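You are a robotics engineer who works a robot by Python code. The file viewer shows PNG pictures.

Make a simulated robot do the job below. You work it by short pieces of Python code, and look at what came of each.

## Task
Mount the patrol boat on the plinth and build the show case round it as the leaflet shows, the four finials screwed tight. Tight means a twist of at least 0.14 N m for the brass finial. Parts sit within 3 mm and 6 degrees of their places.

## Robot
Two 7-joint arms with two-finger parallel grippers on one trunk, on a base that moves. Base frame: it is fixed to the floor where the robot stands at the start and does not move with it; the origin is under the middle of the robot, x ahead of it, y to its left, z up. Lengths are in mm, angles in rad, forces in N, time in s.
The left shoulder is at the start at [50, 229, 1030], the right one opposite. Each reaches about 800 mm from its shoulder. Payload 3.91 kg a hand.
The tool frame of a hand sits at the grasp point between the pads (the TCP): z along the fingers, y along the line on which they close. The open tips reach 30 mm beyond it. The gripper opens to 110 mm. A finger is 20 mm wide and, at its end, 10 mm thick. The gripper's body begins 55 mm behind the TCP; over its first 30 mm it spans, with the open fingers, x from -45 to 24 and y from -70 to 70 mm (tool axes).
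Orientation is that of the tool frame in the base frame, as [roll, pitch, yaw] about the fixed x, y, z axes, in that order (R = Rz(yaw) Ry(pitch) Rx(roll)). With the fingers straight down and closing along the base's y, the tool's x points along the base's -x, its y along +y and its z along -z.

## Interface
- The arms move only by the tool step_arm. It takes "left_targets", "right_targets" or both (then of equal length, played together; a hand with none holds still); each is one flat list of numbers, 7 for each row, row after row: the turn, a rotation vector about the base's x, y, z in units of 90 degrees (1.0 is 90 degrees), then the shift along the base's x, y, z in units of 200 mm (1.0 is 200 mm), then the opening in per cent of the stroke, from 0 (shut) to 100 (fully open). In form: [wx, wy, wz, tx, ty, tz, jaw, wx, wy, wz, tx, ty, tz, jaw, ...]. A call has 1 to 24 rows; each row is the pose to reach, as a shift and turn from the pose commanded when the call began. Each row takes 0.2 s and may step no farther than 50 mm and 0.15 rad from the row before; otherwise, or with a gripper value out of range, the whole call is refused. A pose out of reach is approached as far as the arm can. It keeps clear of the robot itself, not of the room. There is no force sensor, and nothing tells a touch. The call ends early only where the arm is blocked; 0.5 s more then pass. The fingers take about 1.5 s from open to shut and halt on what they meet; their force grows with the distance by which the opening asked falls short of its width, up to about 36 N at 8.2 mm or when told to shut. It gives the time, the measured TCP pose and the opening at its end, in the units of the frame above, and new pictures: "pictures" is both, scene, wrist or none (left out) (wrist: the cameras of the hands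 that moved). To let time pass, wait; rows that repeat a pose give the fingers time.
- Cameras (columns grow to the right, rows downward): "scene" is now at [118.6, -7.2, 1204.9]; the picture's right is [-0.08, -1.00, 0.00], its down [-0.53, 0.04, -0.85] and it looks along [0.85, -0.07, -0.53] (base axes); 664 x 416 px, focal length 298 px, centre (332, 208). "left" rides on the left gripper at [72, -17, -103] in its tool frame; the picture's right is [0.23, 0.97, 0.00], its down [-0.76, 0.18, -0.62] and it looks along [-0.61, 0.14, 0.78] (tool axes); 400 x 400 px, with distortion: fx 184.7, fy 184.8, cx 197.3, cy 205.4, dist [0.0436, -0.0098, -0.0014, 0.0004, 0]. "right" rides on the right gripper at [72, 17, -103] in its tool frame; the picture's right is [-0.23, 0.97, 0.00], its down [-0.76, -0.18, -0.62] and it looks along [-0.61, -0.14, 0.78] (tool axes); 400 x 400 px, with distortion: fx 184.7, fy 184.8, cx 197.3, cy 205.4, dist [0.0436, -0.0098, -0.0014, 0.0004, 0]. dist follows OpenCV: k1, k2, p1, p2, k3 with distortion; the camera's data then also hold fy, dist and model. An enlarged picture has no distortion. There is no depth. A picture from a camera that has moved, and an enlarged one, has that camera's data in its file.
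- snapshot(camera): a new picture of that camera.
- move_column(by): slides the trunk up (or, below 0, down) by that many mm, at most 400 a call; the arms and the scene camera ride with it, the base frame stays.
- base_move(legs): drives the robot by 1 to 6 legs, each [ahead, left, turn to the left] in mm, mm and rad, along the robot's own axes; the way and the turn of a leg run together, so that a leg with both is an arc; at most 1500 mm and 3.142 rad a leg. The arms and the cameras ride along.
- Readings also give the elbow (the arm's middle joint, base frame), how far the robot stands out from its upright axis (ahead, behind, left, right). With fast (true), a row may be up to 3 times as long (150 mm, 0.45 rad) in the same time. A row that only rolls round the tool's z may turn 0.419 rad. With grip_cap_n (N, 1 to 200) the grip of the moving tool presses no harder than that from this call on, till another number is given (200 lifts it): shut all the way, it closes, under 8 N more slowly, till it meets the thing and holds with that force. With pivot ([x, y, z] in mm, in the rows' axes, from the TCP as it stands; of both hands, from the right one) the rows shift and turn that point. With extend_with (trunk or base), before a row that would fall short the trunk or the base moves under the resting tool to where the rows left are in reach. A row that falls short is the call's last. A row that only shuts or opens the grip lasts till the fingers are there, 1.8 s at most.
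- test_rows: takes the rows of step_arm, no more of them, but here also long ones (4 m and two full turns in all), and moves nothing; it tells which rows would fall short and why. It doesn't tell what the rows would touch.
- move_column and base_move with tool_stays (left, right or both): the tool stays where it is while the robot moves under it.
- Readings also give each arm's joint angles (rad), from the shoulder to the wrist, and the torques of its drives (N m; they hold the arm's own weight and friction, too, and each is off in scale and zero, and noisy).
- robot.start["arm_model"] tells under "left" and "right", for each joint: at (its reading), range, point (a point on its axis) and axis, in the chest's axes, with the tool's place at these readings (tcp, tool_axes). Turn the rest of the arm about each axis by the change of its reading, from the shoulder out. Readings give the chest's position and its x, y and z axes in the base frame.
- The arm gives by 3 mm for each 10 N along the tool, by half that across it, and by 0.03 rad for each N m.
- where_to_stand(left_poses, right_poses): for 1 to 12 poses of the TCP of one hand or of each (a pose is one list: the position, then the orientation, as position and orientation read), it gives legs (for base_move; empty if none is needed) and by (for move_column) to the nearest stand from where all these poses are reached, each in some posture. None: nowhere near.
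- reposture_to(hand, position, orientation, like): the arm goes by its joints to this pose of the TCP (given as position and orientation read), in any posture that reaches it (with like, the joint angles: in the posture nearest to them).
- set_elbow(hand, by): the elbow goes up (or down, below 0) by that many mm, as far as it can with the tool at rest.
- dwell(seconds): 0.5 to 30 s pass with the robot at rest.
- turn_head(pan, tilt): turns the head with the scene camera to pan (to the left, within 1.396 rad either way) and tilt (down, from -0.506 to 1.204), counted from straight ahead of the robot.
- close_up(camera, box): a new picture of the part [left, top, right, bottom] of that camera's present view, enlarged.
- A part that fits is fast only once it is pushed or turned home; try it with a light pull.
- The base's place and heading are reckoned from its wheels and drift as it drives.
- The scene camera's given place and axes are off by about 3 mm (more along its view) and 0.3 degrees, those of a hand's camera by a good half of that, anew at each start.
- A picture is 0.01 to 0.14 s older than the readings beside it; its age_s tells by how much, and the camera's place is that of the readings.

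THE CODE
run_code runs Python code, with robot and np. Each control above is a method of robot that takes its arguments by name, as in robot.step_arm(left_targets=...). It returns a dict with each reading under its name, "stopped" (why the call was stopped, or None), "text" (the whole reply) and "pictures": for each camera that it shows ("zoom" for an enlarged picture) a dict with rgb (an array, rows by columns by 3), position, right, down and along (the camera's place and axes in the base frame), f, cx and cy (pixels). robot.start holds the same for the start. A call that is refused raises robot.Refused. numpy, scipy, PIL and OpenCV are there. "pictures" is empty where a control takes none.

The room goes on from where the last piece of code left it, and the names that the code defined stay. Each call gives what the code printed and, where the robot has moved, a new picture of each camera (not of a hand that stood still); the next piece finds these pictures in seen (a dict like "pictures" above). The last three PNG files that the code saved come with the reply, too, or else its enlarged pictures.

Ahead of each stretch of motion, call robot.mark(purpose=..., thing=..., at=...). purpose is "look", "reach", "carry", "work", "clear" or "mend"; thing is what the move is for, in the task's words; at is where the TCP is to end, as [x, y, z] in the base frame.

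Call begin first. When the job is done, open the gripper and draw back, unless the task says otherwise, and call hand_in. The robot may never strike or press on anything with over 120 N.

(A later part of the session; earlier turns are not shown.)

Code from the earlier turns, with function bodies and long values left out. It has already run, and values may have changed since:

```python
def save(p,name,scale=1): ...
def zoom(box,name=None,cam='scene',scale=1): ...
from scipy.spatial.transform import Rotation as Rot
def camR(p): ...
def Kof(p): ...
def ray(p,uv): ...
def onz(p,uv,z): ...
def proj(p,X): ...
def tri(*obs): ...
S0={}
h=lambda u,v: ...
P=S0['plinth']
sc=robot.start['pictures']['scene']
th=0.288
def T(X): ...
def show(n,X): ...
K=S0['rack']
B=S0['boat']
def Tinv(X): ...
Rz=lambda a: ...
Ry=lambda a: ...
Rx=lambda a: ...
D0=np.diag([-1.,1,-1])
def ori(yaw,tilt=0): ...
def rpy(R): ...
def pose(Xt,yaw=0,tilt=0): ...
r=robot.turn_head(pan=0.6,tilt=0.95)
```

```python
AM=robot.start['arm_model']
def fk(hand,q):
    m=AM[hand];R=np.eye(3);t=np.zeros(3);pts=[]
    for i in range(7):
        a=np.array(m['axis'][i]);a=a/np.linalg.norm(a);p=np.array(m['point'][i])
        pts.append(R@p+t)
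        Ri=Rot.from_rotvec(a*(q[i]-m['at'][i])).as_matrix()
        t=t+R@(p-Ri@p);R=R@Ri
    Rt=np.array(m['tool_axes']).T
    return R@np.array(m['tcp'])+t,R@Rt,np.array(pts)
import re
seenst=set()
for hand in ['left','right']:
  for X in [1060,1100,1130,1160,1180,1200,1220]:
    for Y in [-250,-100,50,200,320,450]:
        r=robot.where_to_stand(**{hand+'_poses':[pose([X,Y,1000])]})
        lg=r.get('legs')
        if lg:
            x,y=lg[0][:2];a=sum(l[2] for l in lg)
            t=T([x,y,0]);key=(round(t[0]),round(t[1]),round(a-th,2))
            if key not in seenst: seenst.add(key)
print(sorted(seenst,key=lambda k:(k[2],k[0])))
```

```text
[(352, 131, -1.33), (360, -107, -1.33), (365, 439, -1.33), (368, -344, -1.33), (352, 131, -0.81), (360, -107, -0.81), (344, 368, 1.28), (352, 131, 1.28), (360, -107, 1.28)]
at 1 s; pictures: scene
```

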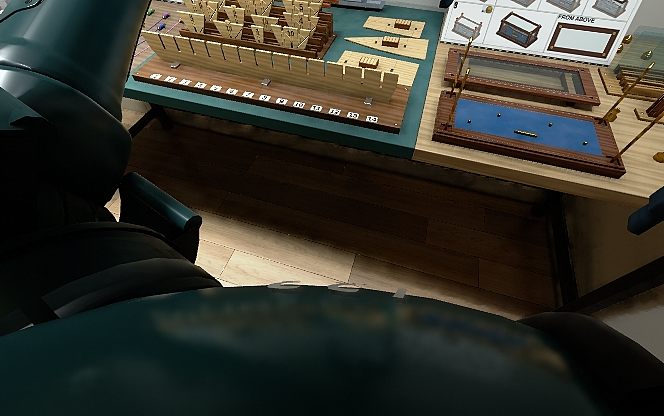

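```python
from scipy.spatial.transform import Slerp
ST=dict(robot.start)
CMD={};JAW={'left':110.,'right':110.}
def meas(hand): return np.array(ST[hand+'_position'],float),Rot.from_euler('xyz',ST[hand+'_orientation']).as_matrix()
def sync(hand=None):
    for hd in ([hand] if hand else ['left','right']): CMD[hd]=meas(hd)
def upd(r):
    for k,v in r.items():
        if k not in('pictures','text'): ST[k]=v
    return r
upd(r if 'left_position' in r else {}); sync()
def rv(R): return Rot.from_matrix(R).as_rotvec()
def plan(start,wps,rnd=35.):
    """wps: dicts p,R,jaw(mm),v(mm/row),w(rad/row); returns list of (p,R,jaw) rows on a rounded, eased path"""
    p0,R0,j0=start;segs=[]
    for w in wps:
        p1=np.array(w.get('p',p0),float);R1=w.get('R',R0);j1=w.get('jaw',j0)
        d=rv(R1@R0.T) if 'rv' not in w else np.array(w['rv'],float)
        R1=Rot.from_rotvec(d).as_matrix()@R0
        n=max(np.linalg.norm(p1-p0)/w.get('v',42),np.linalg.norm(d)/w.get('w',.135),abs(j1-j0)/16,w.get('n',0.3))
        segs.append((p0,p1,R0,d,j0,j1,n,w.get('rnd',rnd)));p0,R0,j0=p1,R1,j1
    tt=np.r_[0,np.cumsum([s[6] for s in segs])]
    def at(t):
        i=min(max(np.searchsorted(tt,t,'right')-1,0),len(segs)-1);a,b,R,d,ja,jb,n,_=segs[i];u=min(max((t-tt[i])/n,0),1)
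        return a+(b-a)*u,Rot.from_rotvec(d*u).as_matrix()@R,ja+(jb-ja)*u
    def smooth(t):
        p,R,j=at(t)
        for i in range(1,len(segs)):
            A,B=segs[i-1],segs[i];la,lb=np.linalg.norm(A[1]-A[0]),np.linalg.norm(B[1]-B[0]);r_=A[7]
            if la<1 or lb<1 or r_<=0: continue
            ta=min(r_,la*.45)/la*A[6];tb=min(r_,lb*.45)/lb*B[6]
            if tt[i]-ta<t<tt[i]+tb:
                u=(t-tt[i]+ta)/(ta+tb);p=(1-u)**2*at(tt[i]-ta)[0]+2*u*(1-u)*A[1]+u*u*at(tt[i]+tb)[0]
        return p,R,j
    Tt=tt[-1];N=int(np.ceil(Tt+(0.9 if Tt>1.2 else 0)))
    while True:
        wts=np.ones(N)
        if N>2: wts[0]=.55;wts[-1]=.5
        ts=np.cumsum(wts)/wts.sum()*Tt
        rows=[smooth(t) for t in ts];prev=start;ok=True
        for q in rows:
            if np.linalg.norm(q[0]-prev[0])>49: ok=False
            dd=prev[1].T@rv(q[1]@prev[1].T)
            if np.linalg.norm(dd)>(0.148 if np.linalg.norm(dd[:2])>1e-4 or np.linalg.norm(q[0]-prev[0])>1e-3 else 0.41): ok=False
            prev=q
        if ok: return rows
        N+=1
def flat(base,rows):
    out=[];prev=np.zeros(3)
    for p,R,j in rows:
        out+=list(rv(R@base[1].T)/(np.pi/2))+list((p-base[0])/200)+[float(np.clip(j/1.1,0,100))]
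    return [float(x) for x in out]
def go(left=None,right=None,pictures='none',test=False,quiet=False,**kw):
    rows={}
    for hd,w in (('left',left),('right',right)):
        if w: rows[hd]=plan((*CMD[hd],JAW[hd]),w)
    N=max(len(v) for v in rows.values())
    for hd in rows: rows[hd]+= [rows[hd][-1]]*(N-len(rows[hd]))
    if test:
        idx=np.unique(np.linspace(0,N-1,min(N,24)).round().astype(int))
        r=robot.test_rows(**{hd+'_targets':flat(CMD[hd],[rows[hd][i] for i in idx]) for hd in rows});print(N,'rows:',r['text']);return r
    nch=int(np.ceil(N/24));cuts=np.linspace(0,N,nch+1).round().astype(int)
    for a,b in zip(cuts[:-1],cuts[1:]):
        r=upd(robot.step_arm(**{hd+'_targets':flat(CMD[hd],rows[hd][a:b]) for hd in rows},pictures=pictures if b==N else 'none',**kw))
        for hd in rows: CMD[hd]=rows[hd][b-1][:2];JAW[hd]=rows[hd][b-1][2]
        if r['stopped']:
            print('STOPPED',r['stopped']);print(r['text'])
            for hd in rows: sync(hd)
            return r
    if not quiet:
        for hd in rows: report(hd)
    return r
def report(hd):
    p,R=meas(hd);print(hd,'W',toW(p),'err',WR().T@(p-CMD[hd][0]) ,'rot err',WR().T@rv(R@CMD[hd][1].T)*1000,'width',ST[hd+'_width'],'\n  q',ST[hd+'_joint angles'],'elbowW',np.round(toW(ST[hd+'_elbow'])),'chest z',ST['chest position'][2],'t',ST['time_s'])
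EP={'cur':0,0:np.array([0.,0.,th])}   # odometry = Rz(a) W + (x,y)
def WR(e=None): return Rz(EP[EP['cur'] if e is None else e][2])
def toW(X,e=None):
    E=EP[EP['cur'] if e is None else e];return (np.array(X,float)-[E[0],E[1],0])@Rz(E[2])
def toO(X,e=None):
    E=EP[EP['cur'] if e is None else e];return np.array(X,float)@Rz(E[2]).T+[E[0],E[1],0]
def W(p=None,yaw=None,tilt=0,R=None,**k):
    d=dict(k)
    if p is not None: d['p']=toO(p)
    if yaw is not None: d['R']=WR()@ori(yaw,tilt)
    if R is not None: d['R']=WR()@R
    return d
def mark(purpose,thing,pW): robot.mark(purpose=purpose,thing=thing,at=[float(x) for x in toO(pW)])
go(left=[dict(p=[380,520,1020],R=ori(-0.571),jaw=60)],test=True)
```

```text
9 rows: every row is in reach
at 1 s; pictures: scene
```

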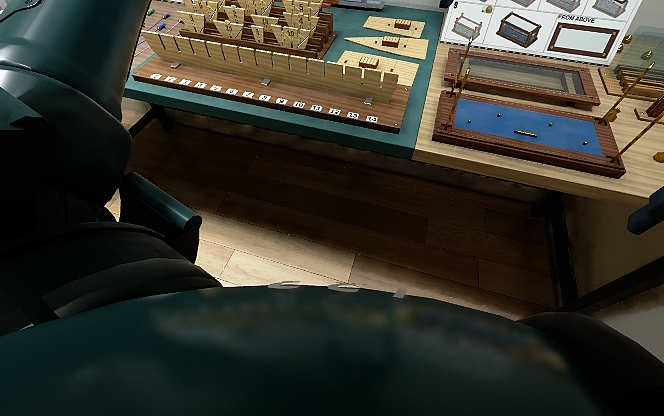

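```python
IM={}
def shot(key,cam='scene',box=None,name=None,scale=2):
    p=dict(robot.close_up(camera=cam,box=[float(b) for b in box])['pictures']['zoom'] if box is not None else robot.snapshot(camera=cam)['pictures'][cam])
    p['cam']=cam;p['ep']=EP['cur'];p['st']={k:v for k,v in ST.items() if k!='arm_model'};IM[key]=p
    if name: save(p,name,scale)
    return p
for k in ['plinth','rack','boat']: IM['s0'+k]=dict(S0[k],cam='scene',ep=0,st=dict(robot.start))
IM['s0L']=dict(S0['L'],cam='left',ep=0,st=dict(robot.start));IM['s0R']=dict(S0['R'],cam='right',ep=0,st=dict(robot.start))
upd(robot.snapshot(camera='scene')); ST['head pan, tilt']=[0.6,0.949]
shot('s1plinth',box=[425,45,664,195])
robot.mark(purpose='reach',thing='patrol boat',at=[380,520,1020])
go(left=[dict(p=[380,520,1020],R=ori(-0.571),jaw=60)])
r=upd(robot.turn_head(pan=0.5,tilt=0.55))
shot('s2full',name='a.png')
```

```text
left W [ 511.41  389.9  1018.1 ] err [-0.64 -0.75 -1.9 ] rot err [ 0.37  1.1  -4.59] width 59.9 
  q [2.286, 1.391, -1.834, 1.501, 1.667, -2.019, -0.461] elbowW [ 257.  480. 1077.] chest z 1032.1 t 3.7
at 5 s; pictures: scene, left, a.png
```

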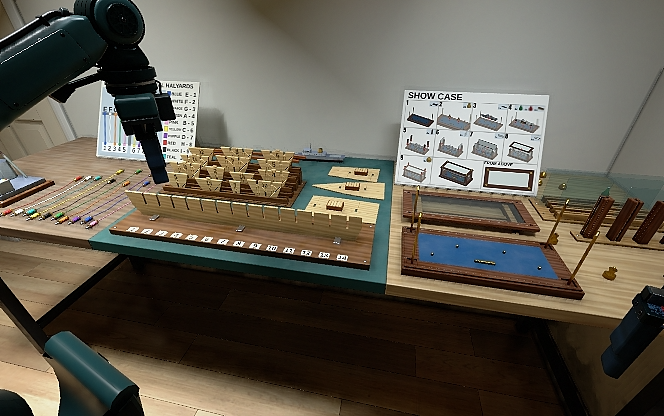

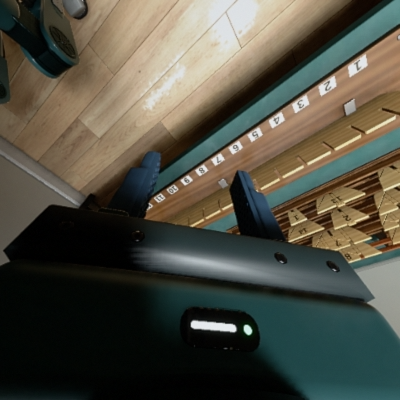

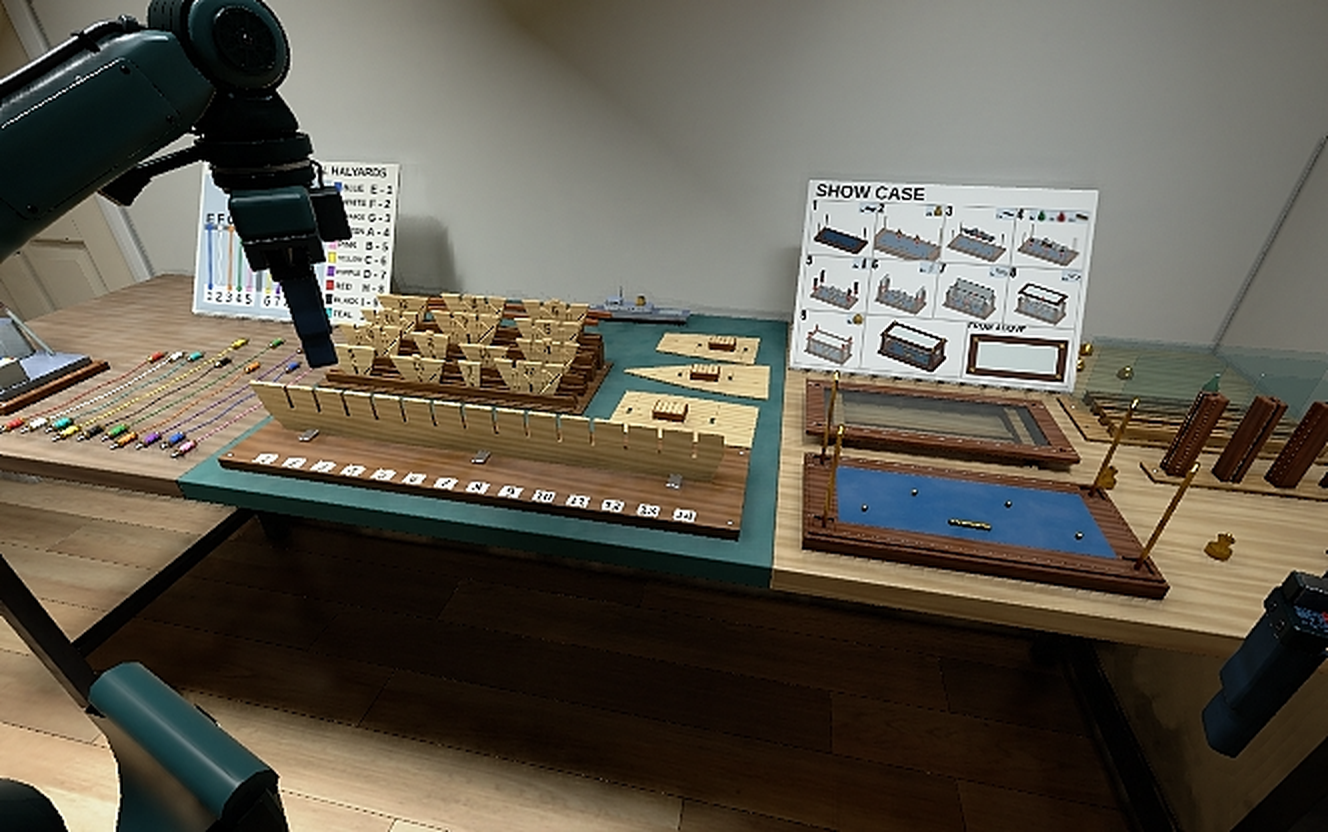

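```python
shot('s2boat',box=[265,125,376,195],name='a.png')
shot('s2right',box=[520,155,664,290],name='b.png')
shot('s2plinth',box=[395,178,605,310],name='c.png')
```

```text
at 5 s; pictures: a.png, b.png, c.png
```

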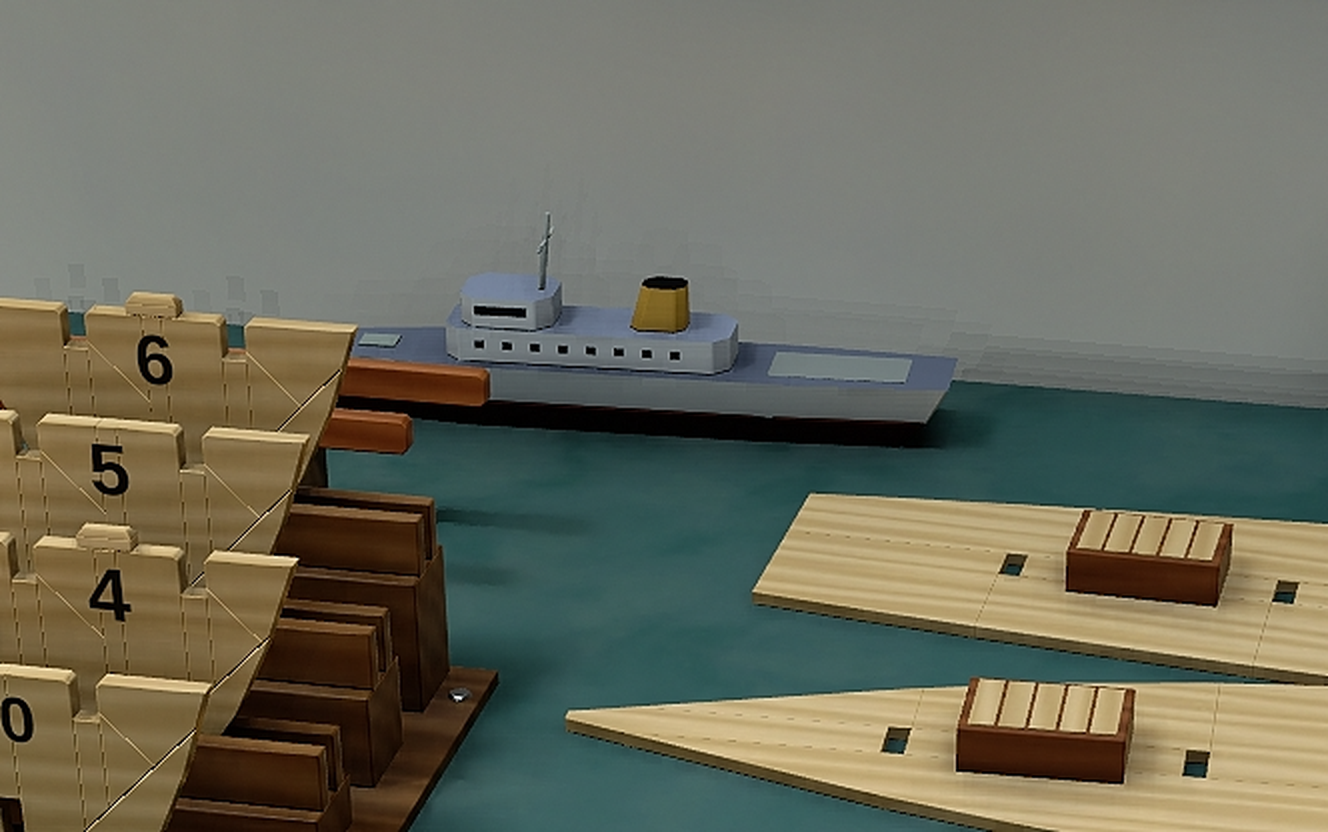

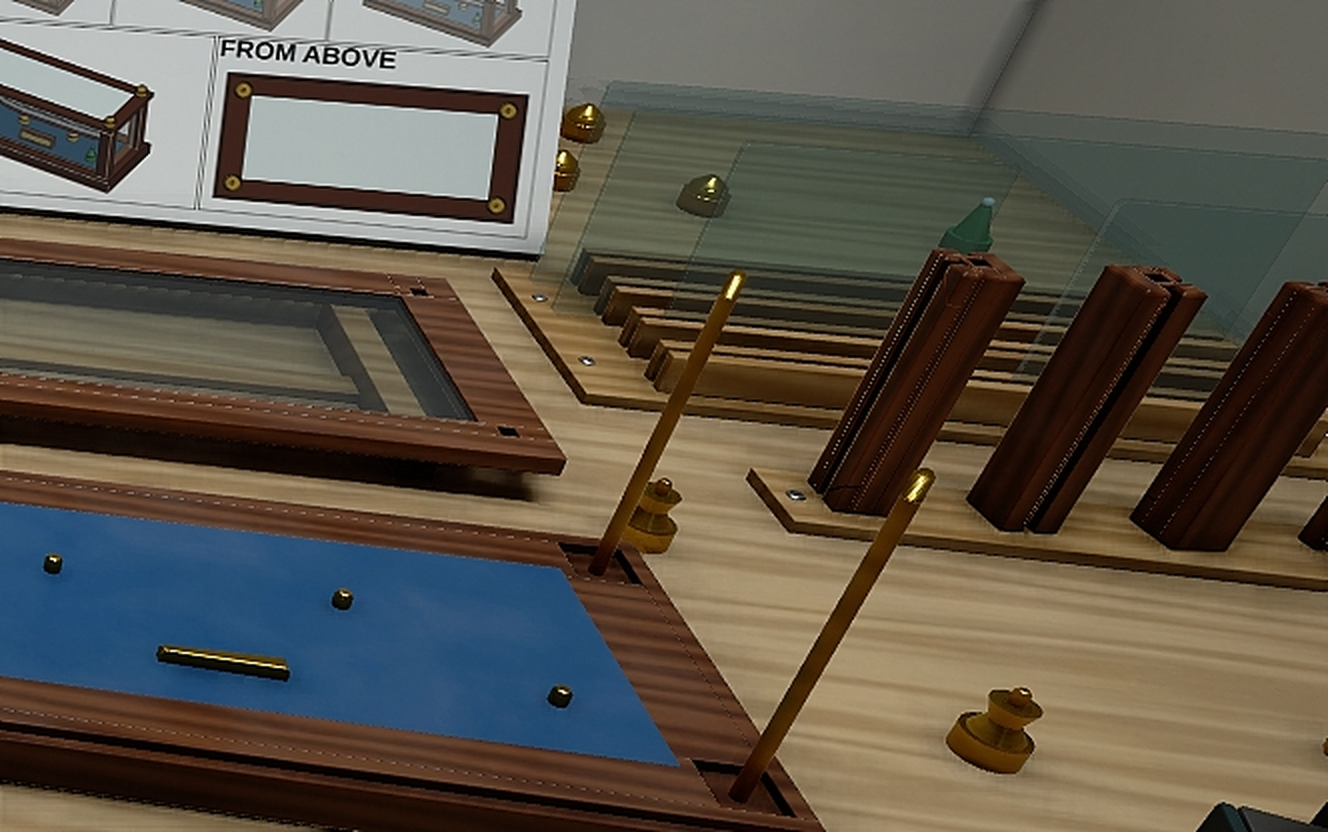

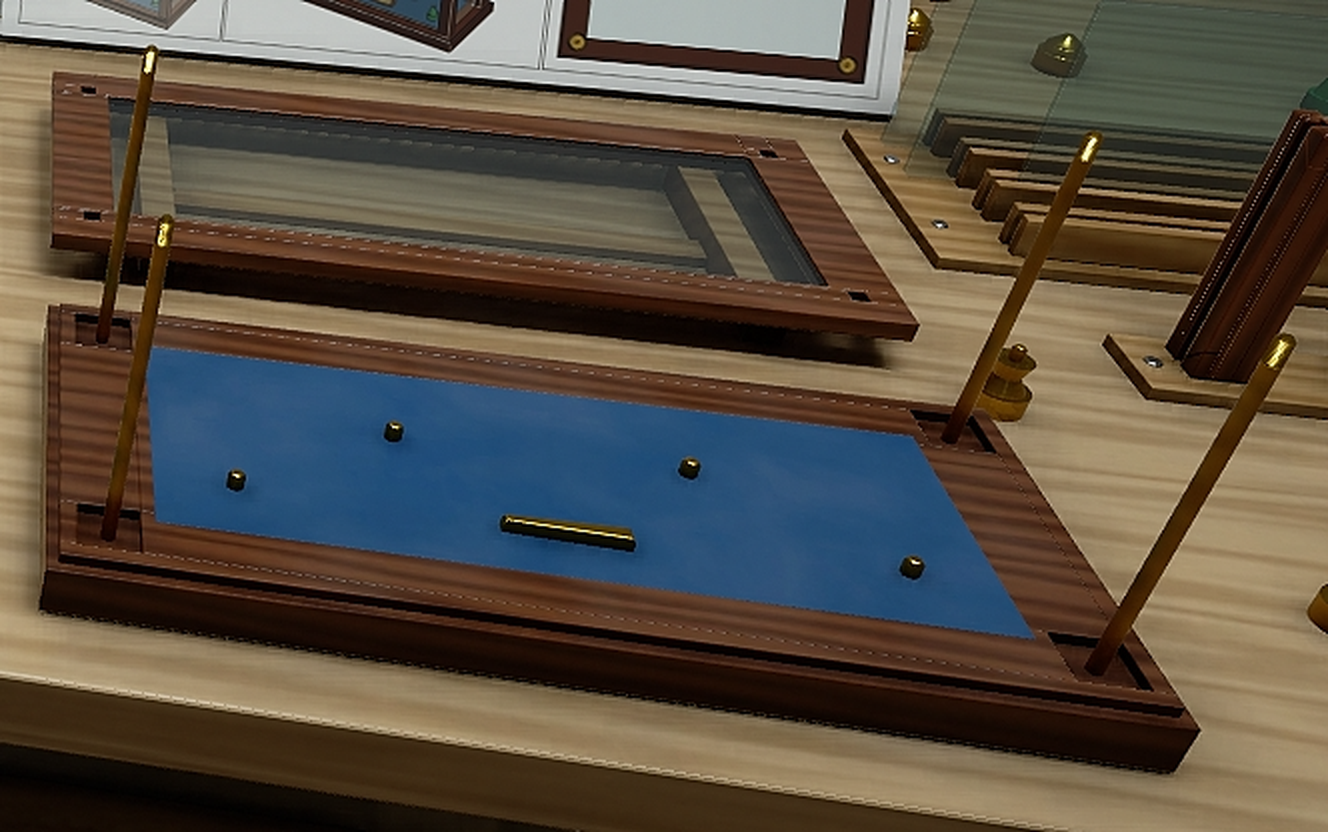

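```python
p=IM['s2boat']
def wz(p,uv,z,s=2): return toW(onz(p,(uv[0]/s,uv[1]/s),z),p['ep'])
def wx(p,uv,X,s=2,ax=0):
    o,d=ray(p,(uv[0]/s,uv[1]/s));o=toW(o,p['ep']);d=d@WR(p['ep']);return o+d*(X-o[ax])/d[ax]
for n,uv,z in [('keel stern',(922,445),760),('keel mid',(500,428),760),('wall',(1100,391),760),('wall',(1320,408),760),('wall',(230,313),760)]: print(n,wz(p,uv,z))
for n,uv,X in [('deck near stern',(946,391),1146),('deck near mid',(600,376),1143),('mast top',(548,212),1160),('funnel top',(665,283),1160),('house aft',(738,325),1160),('house fwd',(447,330),1160),('bar1',(488,375),1050),('bar2',(410,420),1020)]: print(n,wx(p,uv,X))
print('deck far stern',wz(p,(958,358),782))
print('bars',toW(tri((p,h(487,372)),(IM['s0boat'],h(369,418)))[0]))
```

```text
keel stern [1158.44  192.44  760.  ]
keel mid [1143.73  328.8   760.  ]
wall [1215.51  142.84  760.  ]
wall [1216.     70.18  760.  ]
wall [1223.27  449.71  760.  ]
deck near stern [1146.    182.96  784.17]
deck near mid [1143.    294.46  781.05]
mast top [1160.    314.55  827.95]
funnel top [1160.    276.76  807.3 ]
house aft [1160.    253.03  795.12]
house fwd [1160.    350.24  785.63]
bar1 [1050.    302.64  817.11]
bar2 [1020.    317.23  813.95]
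deck far stern [1179.6   184.92  782.  ]
bars [1001.19  287.77  837.26]
at 5 s; pictures: none, as the robot has not moved
```

```python
def baseW():
    x,y,a=ST['robot x, y, heading'];p=toW([x,y,0]);return np.array([p[0],p[1],a-EP[EP['cur']][2]])
def leg(fr,to):
    d=Rz(-fr[2])[:2,:2]@(np.array(to[:2])-fr[:2]);a=to[2]-fr[2]
    if abs(a)>1e-4: d=np.linalg.solve(np.array([[np.sin(a),-(1-np.cos(a))],[1-np.cos(a),np.sin(a)]])/a,d)
    return [float(d[0]),float(d[1]),float(a)]
def drive(*tos,**kw):
    fr=baseW();legs=[]
    for to in tos: legs.append(leg(fr,to));fr=np.array(to,float)
    r=upd(robot.base_move(legs=legs,**kw))
    e=EP['cur'];EP[e+1]=EP[e].copy();EP['cur']=e+1;sync()
    print('stopped',r['stopped'],'baseW',baseW(),'epoch',e+1);report('left');report('right');return r
def look_at(pW):
    x,y,a=ST['robot x, y, heading'];d=toO(pW)-np.array([x,y,ST['chest position'][2]+195])
    pan=(np.arctan2(d[1],d[0])-a+np.pi)%(2*np.pi)-np.pi;tilt=np.arctan2(-d[2],np.hypot(d[0],d[1])-100)
    return upd(robot.turn_head(pan=float(np.clip(pan,-1.39,1.39)),tilt=float(np.clip(tilt,-.5,1.2))))
mark('reach','patrol boat',[977,296,1018])
r=drive([345,175,-0.75])
r=look_at([1100,150,780])
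shot('b0full',name='a.png')
```

```text
stopped None baseW [339.24 173.8   -0.77] epoch 1
left W [ 974.71  286.45 1019.4 ] err [0. 0. 0.] rot err [0. 0. 0.] width 59.9 
  q [2.283, 1.388, -1.834, 1.496, 1.669, -2.019, -0.459] elbowW [ 788.  482. 1075.] chest z 1031.9 t 8.4
right W [ 497.61 -209.78  954.4 ] err [0. 0. 0.] rot err [0. 0. 0.] width 110.0 
  q [1.459, 0.735, -1.049, 2.033, -1.44, 2.007, -1.836] elbowW [ 253. -333. 1016.] chest z 1031.9 t 8.4
at 10 s; pictures: scene, right, left, a.png
```

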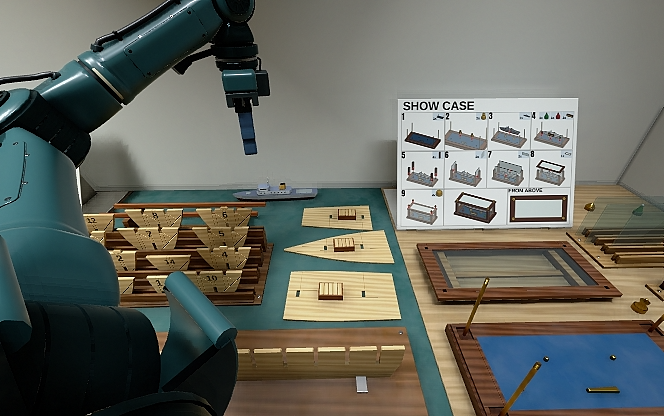

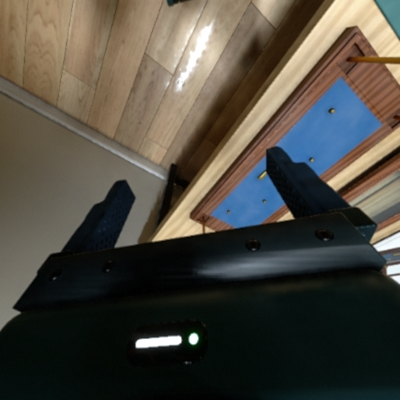

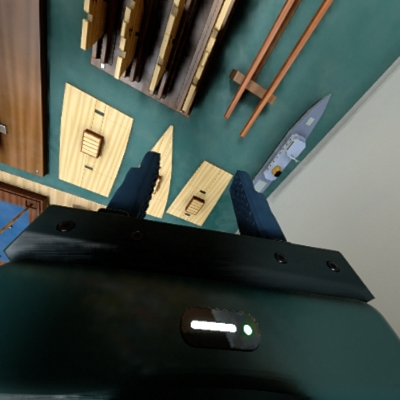

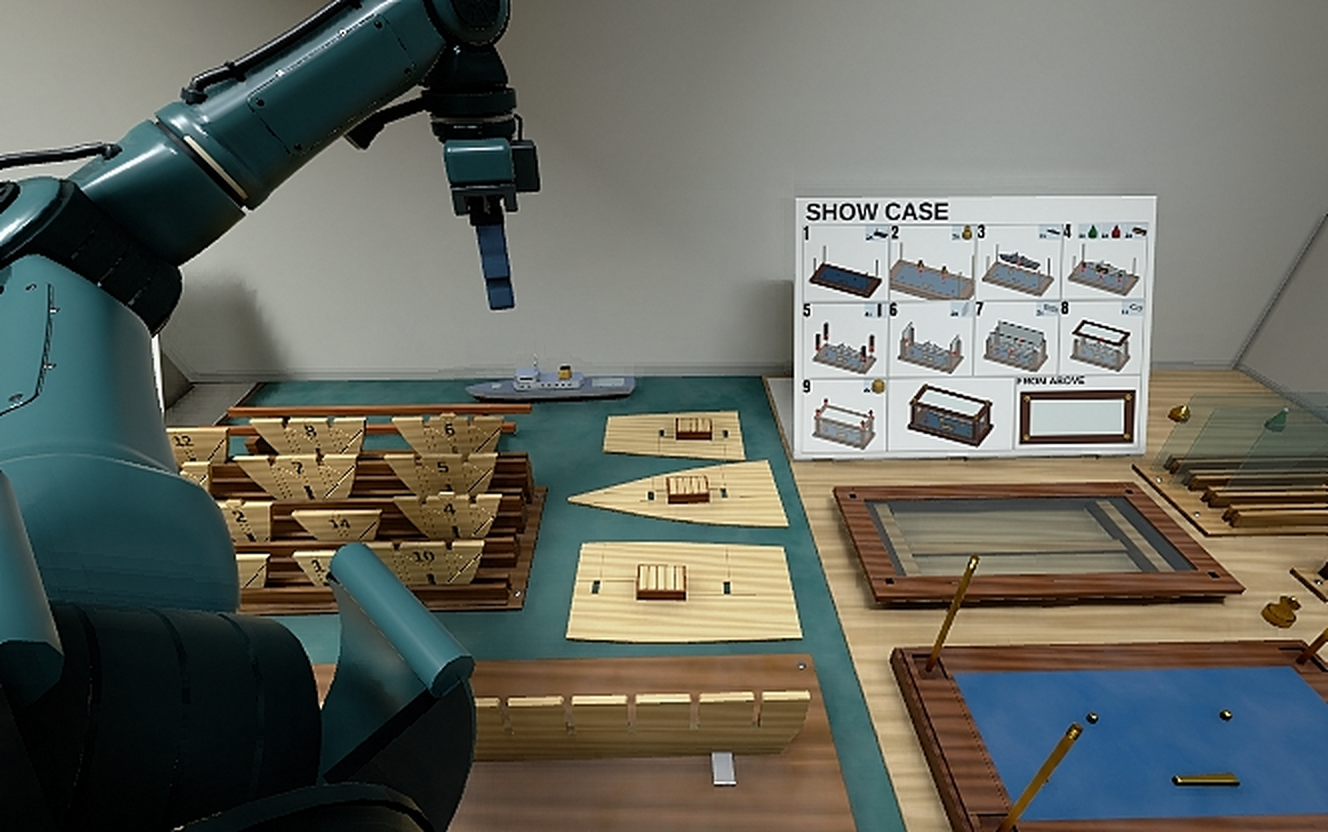

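```python
shot('b0boat',box=[220,160,331,229],name='a.png')
shot('b0L',cam='left',box=[215,80,345,210],name='b.png',scale=3)
shot('b0plinth',box=[410,230,664,416],name='c.png')
shot('b0R',cam='right',box=[180,20,400,240])
```

```text
at 10 s; pictures: a.png, b.png, c.png
```

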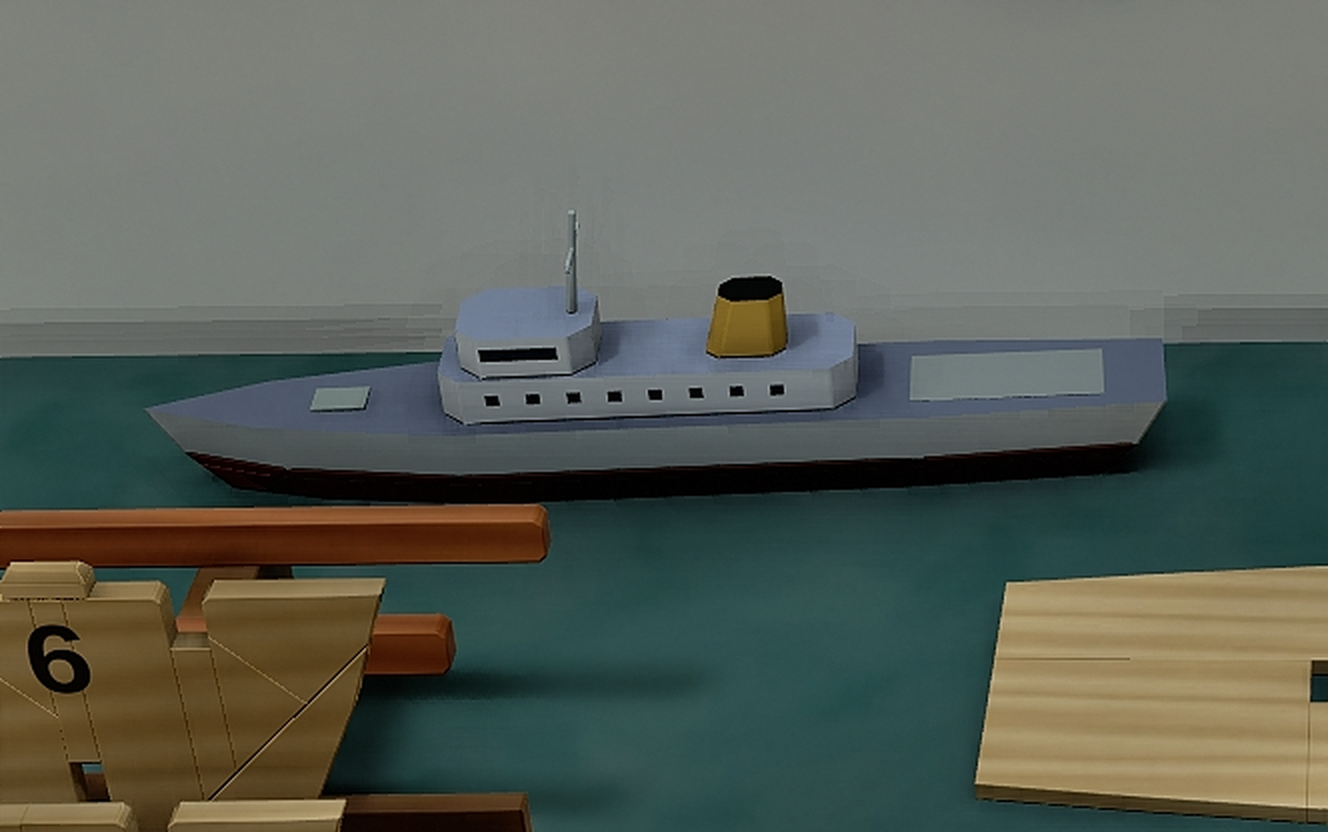

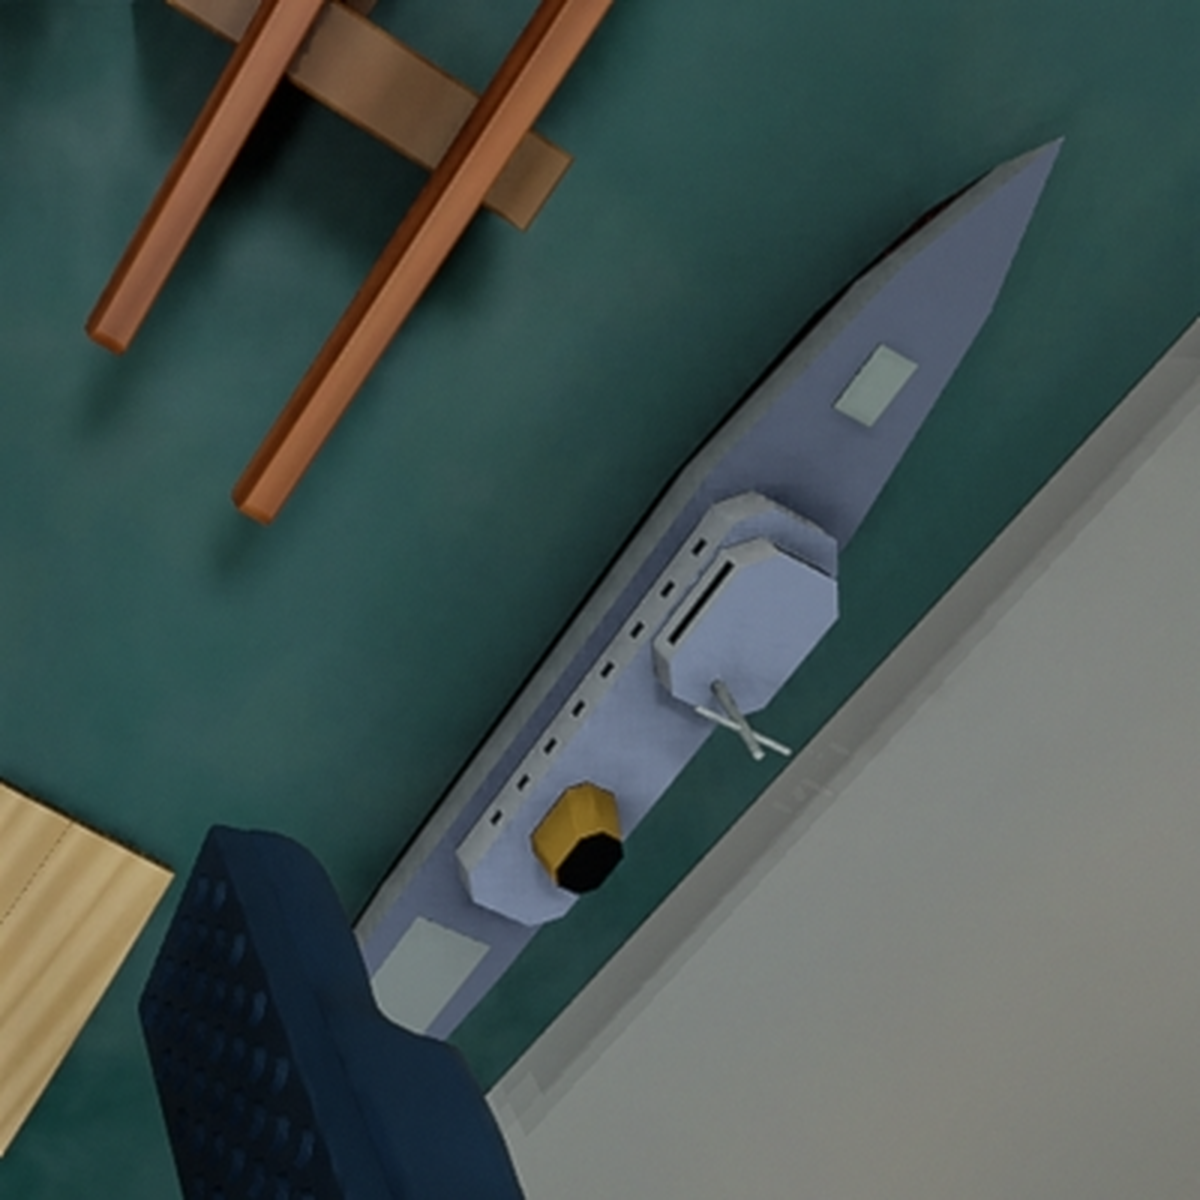

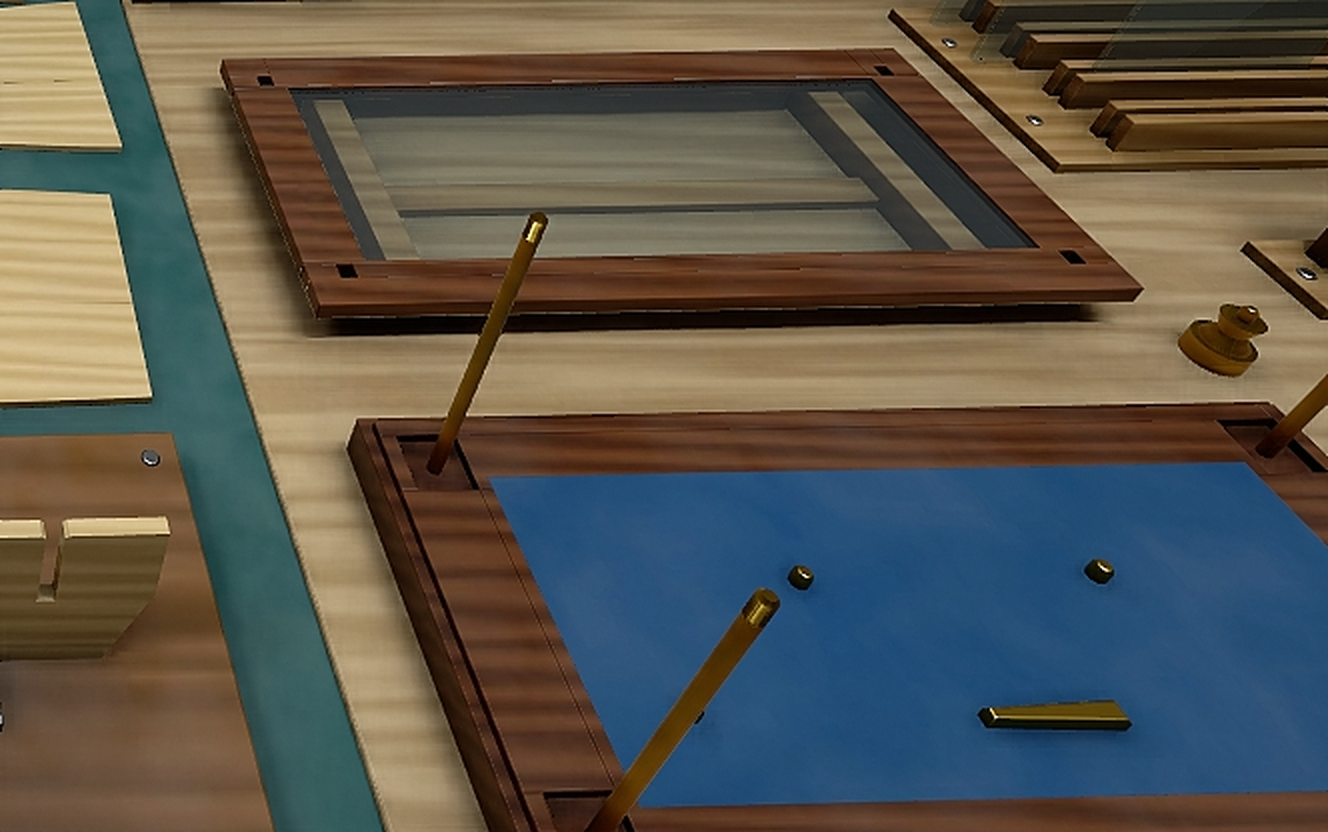

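```python
def triW(*obs):
    A=np.zeros((3,3));b=np.zeros(3);rs=[]
    for k,uv,s in obs:
        p=IM[k];o,d=ray(p,(uv[0]/s,uv[1]/s));o=toW(o,p['ep']);d=d@WR(p['ep']);M=np.eye(3)-np.outer(d,d);A+=M;b+=M@o;rs.append((o,M))
    X=np.linalg.solve(A,b); return X,[round(float(np.linalg.norm(M@(X-o))),1) for o,M in rs]
BF={'bow':((146,409),(1065,137)),'hatch fwd near':((311,410),(884,345)),'hatch aft near':((365,409),(835,405)),'hatch aft far':((369,387),(871,427)),'hatch fwd far':((317,389),(918,366)),
'mast top':((571,212),(759,756)),'mast foot':((572,311),(717,684)),'funnel':((750,289),(590,862)),'pad fwd near':((910,401),(419,917)),'pad fwd far':((910,356),(489,947)),
'win1':((491,401),(699,546)),'win8':((777,390),(496,818)),'bar1':((548,530),(252,512)),'bar2':((453,640),(104,340))}
for n,(a,b) in BF.items(): print(n,*triW(('b0boat',a,2),('b0L',b,3)))
print('deck corner',*triW(('b0boat',(1004,583),2),('b0L',(174,875),3)))
for uv in [(1200,318),(490,1093)]: print('wall',wz(IM['b0L'],uv,762,3))
for uv in [(100,356),(1250,342)]: print('wall',wz(IM['b0boat'],uv,762))
for uv in [(1165,399),(1161,339)]: print('stern',wz(IM['b0boat'],uv,783))
```

```text
bow [1148.32  403.09  783.16] [0.1, 0.1]
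hatch fwd near [1146.35  365.52  783.41] [0.1, 0.1]
hatch aft near [1146.61  353.73  783.15] [0.2, 0.2]
hatch aft far [1154.77  354.04  784.19] [0.0, 0.0]
hatch fwd far [1154.08  365.64  784.3 ] [0.1, 0.1]
mast top [1152.73  302.82  829.25] [0.5, 0.5]
mast foot [1152.92  305.84  803.92] [0.7, 0.7]
funnel [1155.4   265.99  807.27] [1.0, 1.0]
pad fwd near [1147.9   231.11  781.67] [1.0, 1.0]
pad fwd far [1166.35  232.31  782.73] [0.9, 0.9]
win1 [1139.41  323.35  789.03] [0.3, 0.3]
win8 [1143.23  260.2   788.11] [0.8, 0.8]
bar1 [1051.98  294.65  811.03] [0.5, 0.5]
bar2 [1013.82  306.98  811.05] [0.5, 0.5]
deck corner [1100.91  208.25  763.03] [0.7, 0.7]
wall [1209.35  396.49  762.  ]
wall [1207.92  191.56  762.  ]
wall [1208.83  433.21  762.  ]
wall [1207.26  152.55  762.  ]
stern [1146.03  172.17  783.  ]
stern [1173.23  173.41  783.  ]
at 10 s; pictures: none, as the robot has not moved
```

```python
def toolray(p,uv,hand=None):
    hand=hand or p['cam'];st=p['st'];P0=np.array(st[hand+'_position']);R=Rot.from_euler('xyz',st[hand+'_orientation']).as_matrix()
    o,d=ray(p,uv);return R.T@(o-P0),R.T@d
p=shot('b0Lfull',cam='left',name='a.png',scale=3)
for uv in [(4,252),(50,207),(350,262),(373,298)]:
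    o,d=toolray(p,uv);print(o,o+d*(-55-o[2])/d[2],o+d*(24-o[0])/d[0])
sc=robot.start['pictures']['scene']
for uv in [(48,110),(165,99),(42,92),(160,78),(51,126),(181,118),(190,155)]:
    o,d=ray(sc,uv);print(uv,o+d*(505.8-20-o[0])/d[0]-[505.8,222.2,1046.8])
save(sc,'b.png',2)
```

```text
[  72.65  -16.81 -101.56] [ -3.19 -76.13 -55.  ] [ 24.   -54.86 -71.69]
[  72.65  -16.81 -101.56] [ 25.16 -53.85 -55.  ] [ 24.   -54.75 -53.87]
[  72.65  -16.81 -101.56] [ 21.8   59.54 -55.  ] [ 24.    56.24 -57.01]
[  72.65  -16.81 -101.56] [ -1.69  91.89 -55.  ] [ 24.    54.32 -71.09]
(48, 110) [-20.    62.19  74.37]
(165, 99) [-20.   -67.96  84.09]
(42, 92) [-20.    59.24  93.55]
(160, 78) [-20.   -69.   106.22]
(51, 126) [-20.    67.48  56.37]
(181, 118) [-20.   -79.98  62.38]
(190, 155) [-20.   -78.94  16.11]
at 10 s; pictures: a.png, b.png
```

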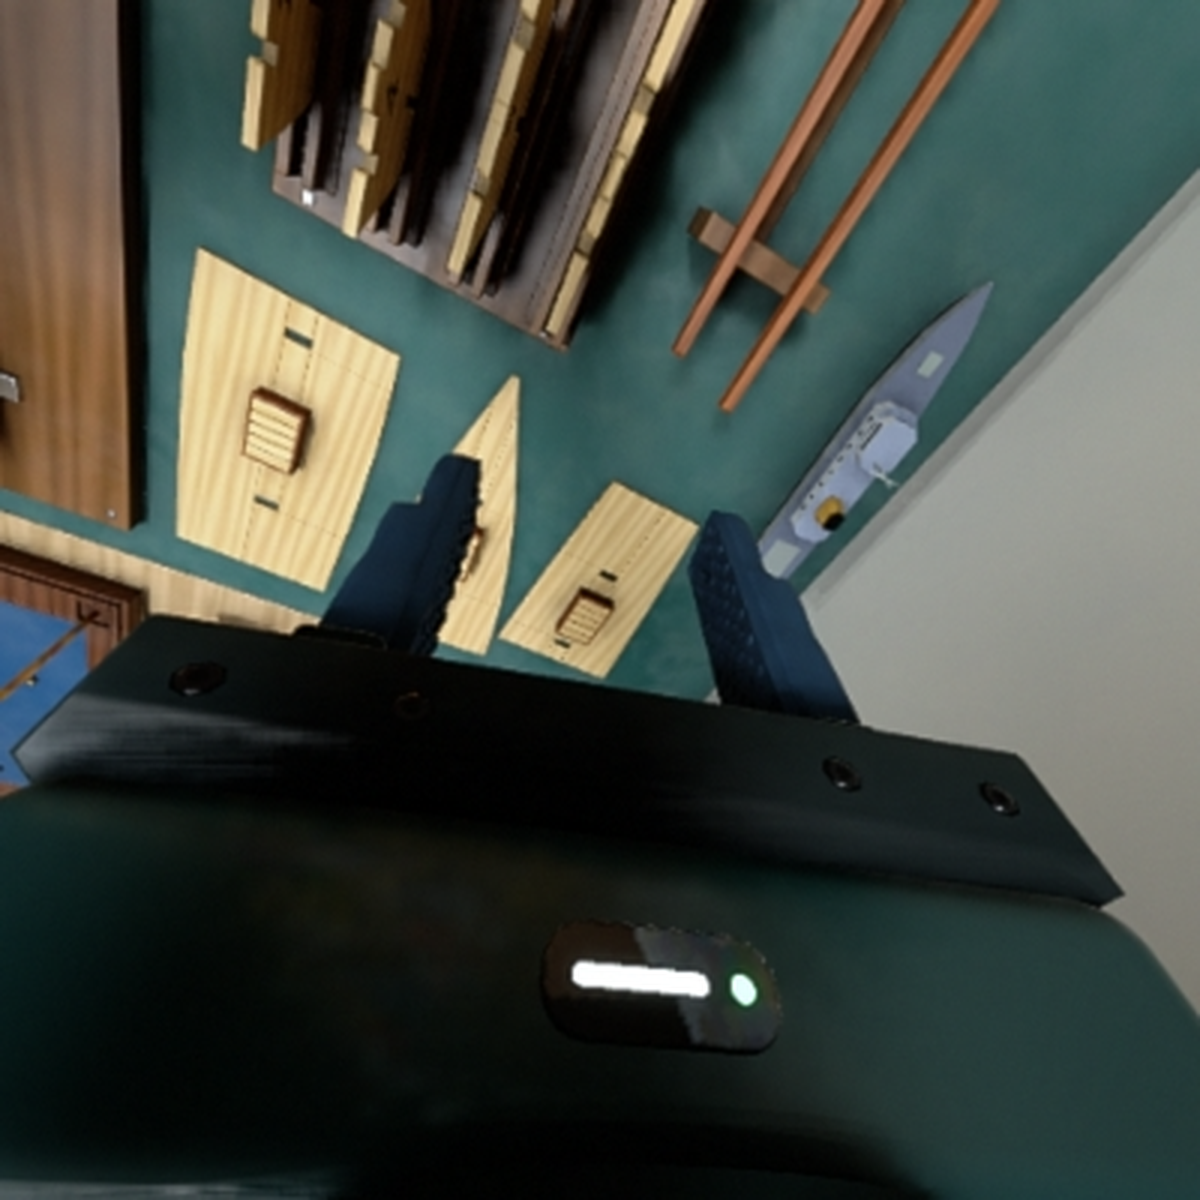

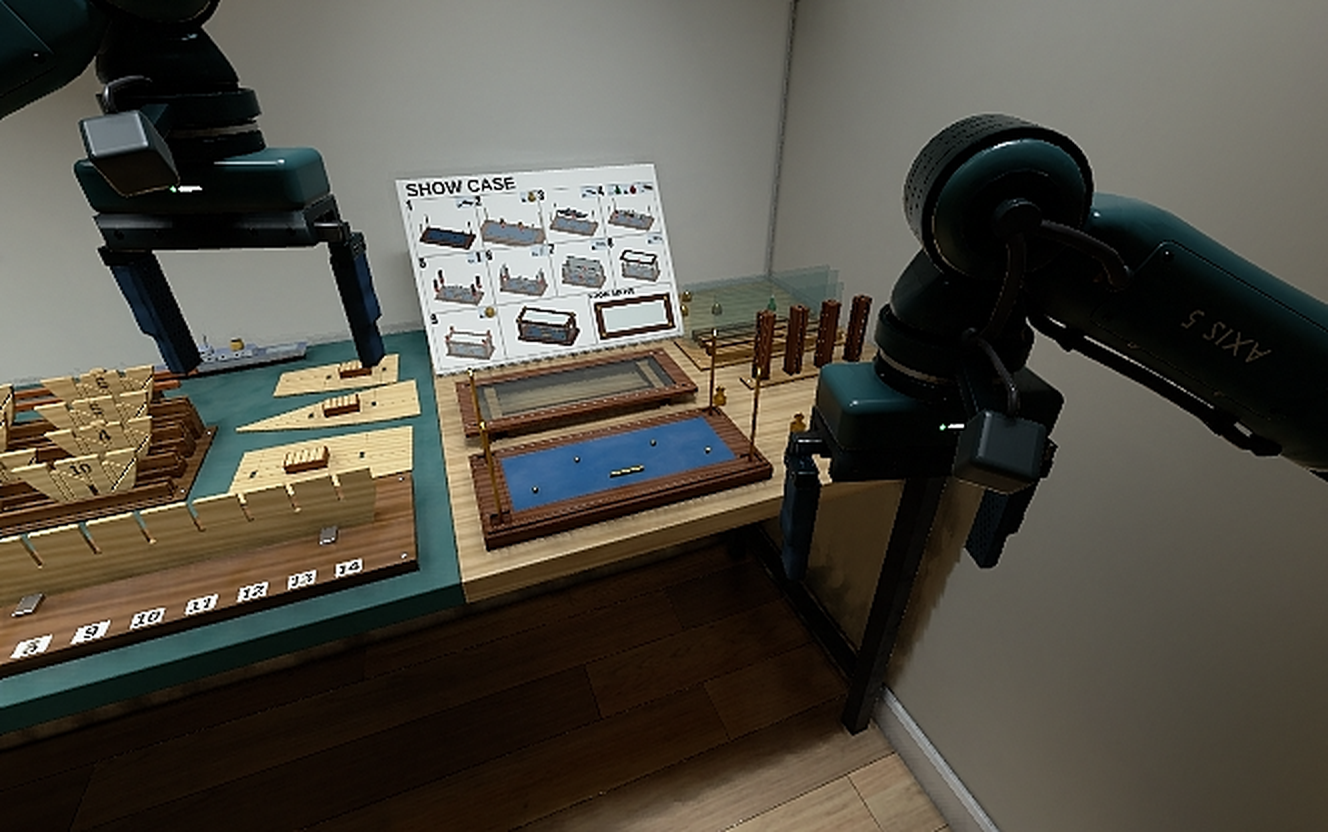

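```python
def tcp_from_tip(tip,R): return np.array(tip,float)-30*R[:,2]
Rb=Rz(0.049)@Ry(-0.16)@ori(-np.pi/2)
gb=tcp_from_tip(np.array([1154.1,286,783])+13*Rb[:,2],Rb)
pre=gb-62*Rb[:,2]
print(gb,pre)
r=go(left=[W(pre+[-25,0,55],R=Rb,jaw=52),W(pre,R=Rb,v=25),W(gb,R=Rb)],test=True)
if 'every row' in r['text']:
    mark('reach','patrol boat',gb)
    go(left=[W(pre+[-25,0,55],R=Rb,jaw=52),W(pre,R=Rb,v=25)])
    shot('b1L',cam='left',box=[90,40,340,290],name='a.png',scale=3)
    shot('b1boat',box=[200,110,360,210],name='b.png')
```

```text
[1151.39  285.87  799.78] [1141.53  285.38  860.99]
9 rows: every row is in reach
left W [1141.83  284.5   861.3 ] err [ 0.31 -0.89  0.31] rot err [ 2.78  4.55 -0.79] width 52.2 
  q [1.792, 1.103, -1.937, 0.799, 1.684, -1.384, -1.075] elbowW [ 833.  391. 1060.] chest z 1032.7 t 11.7
at 12 s; pictures: scene, left, a.png, b.png
```

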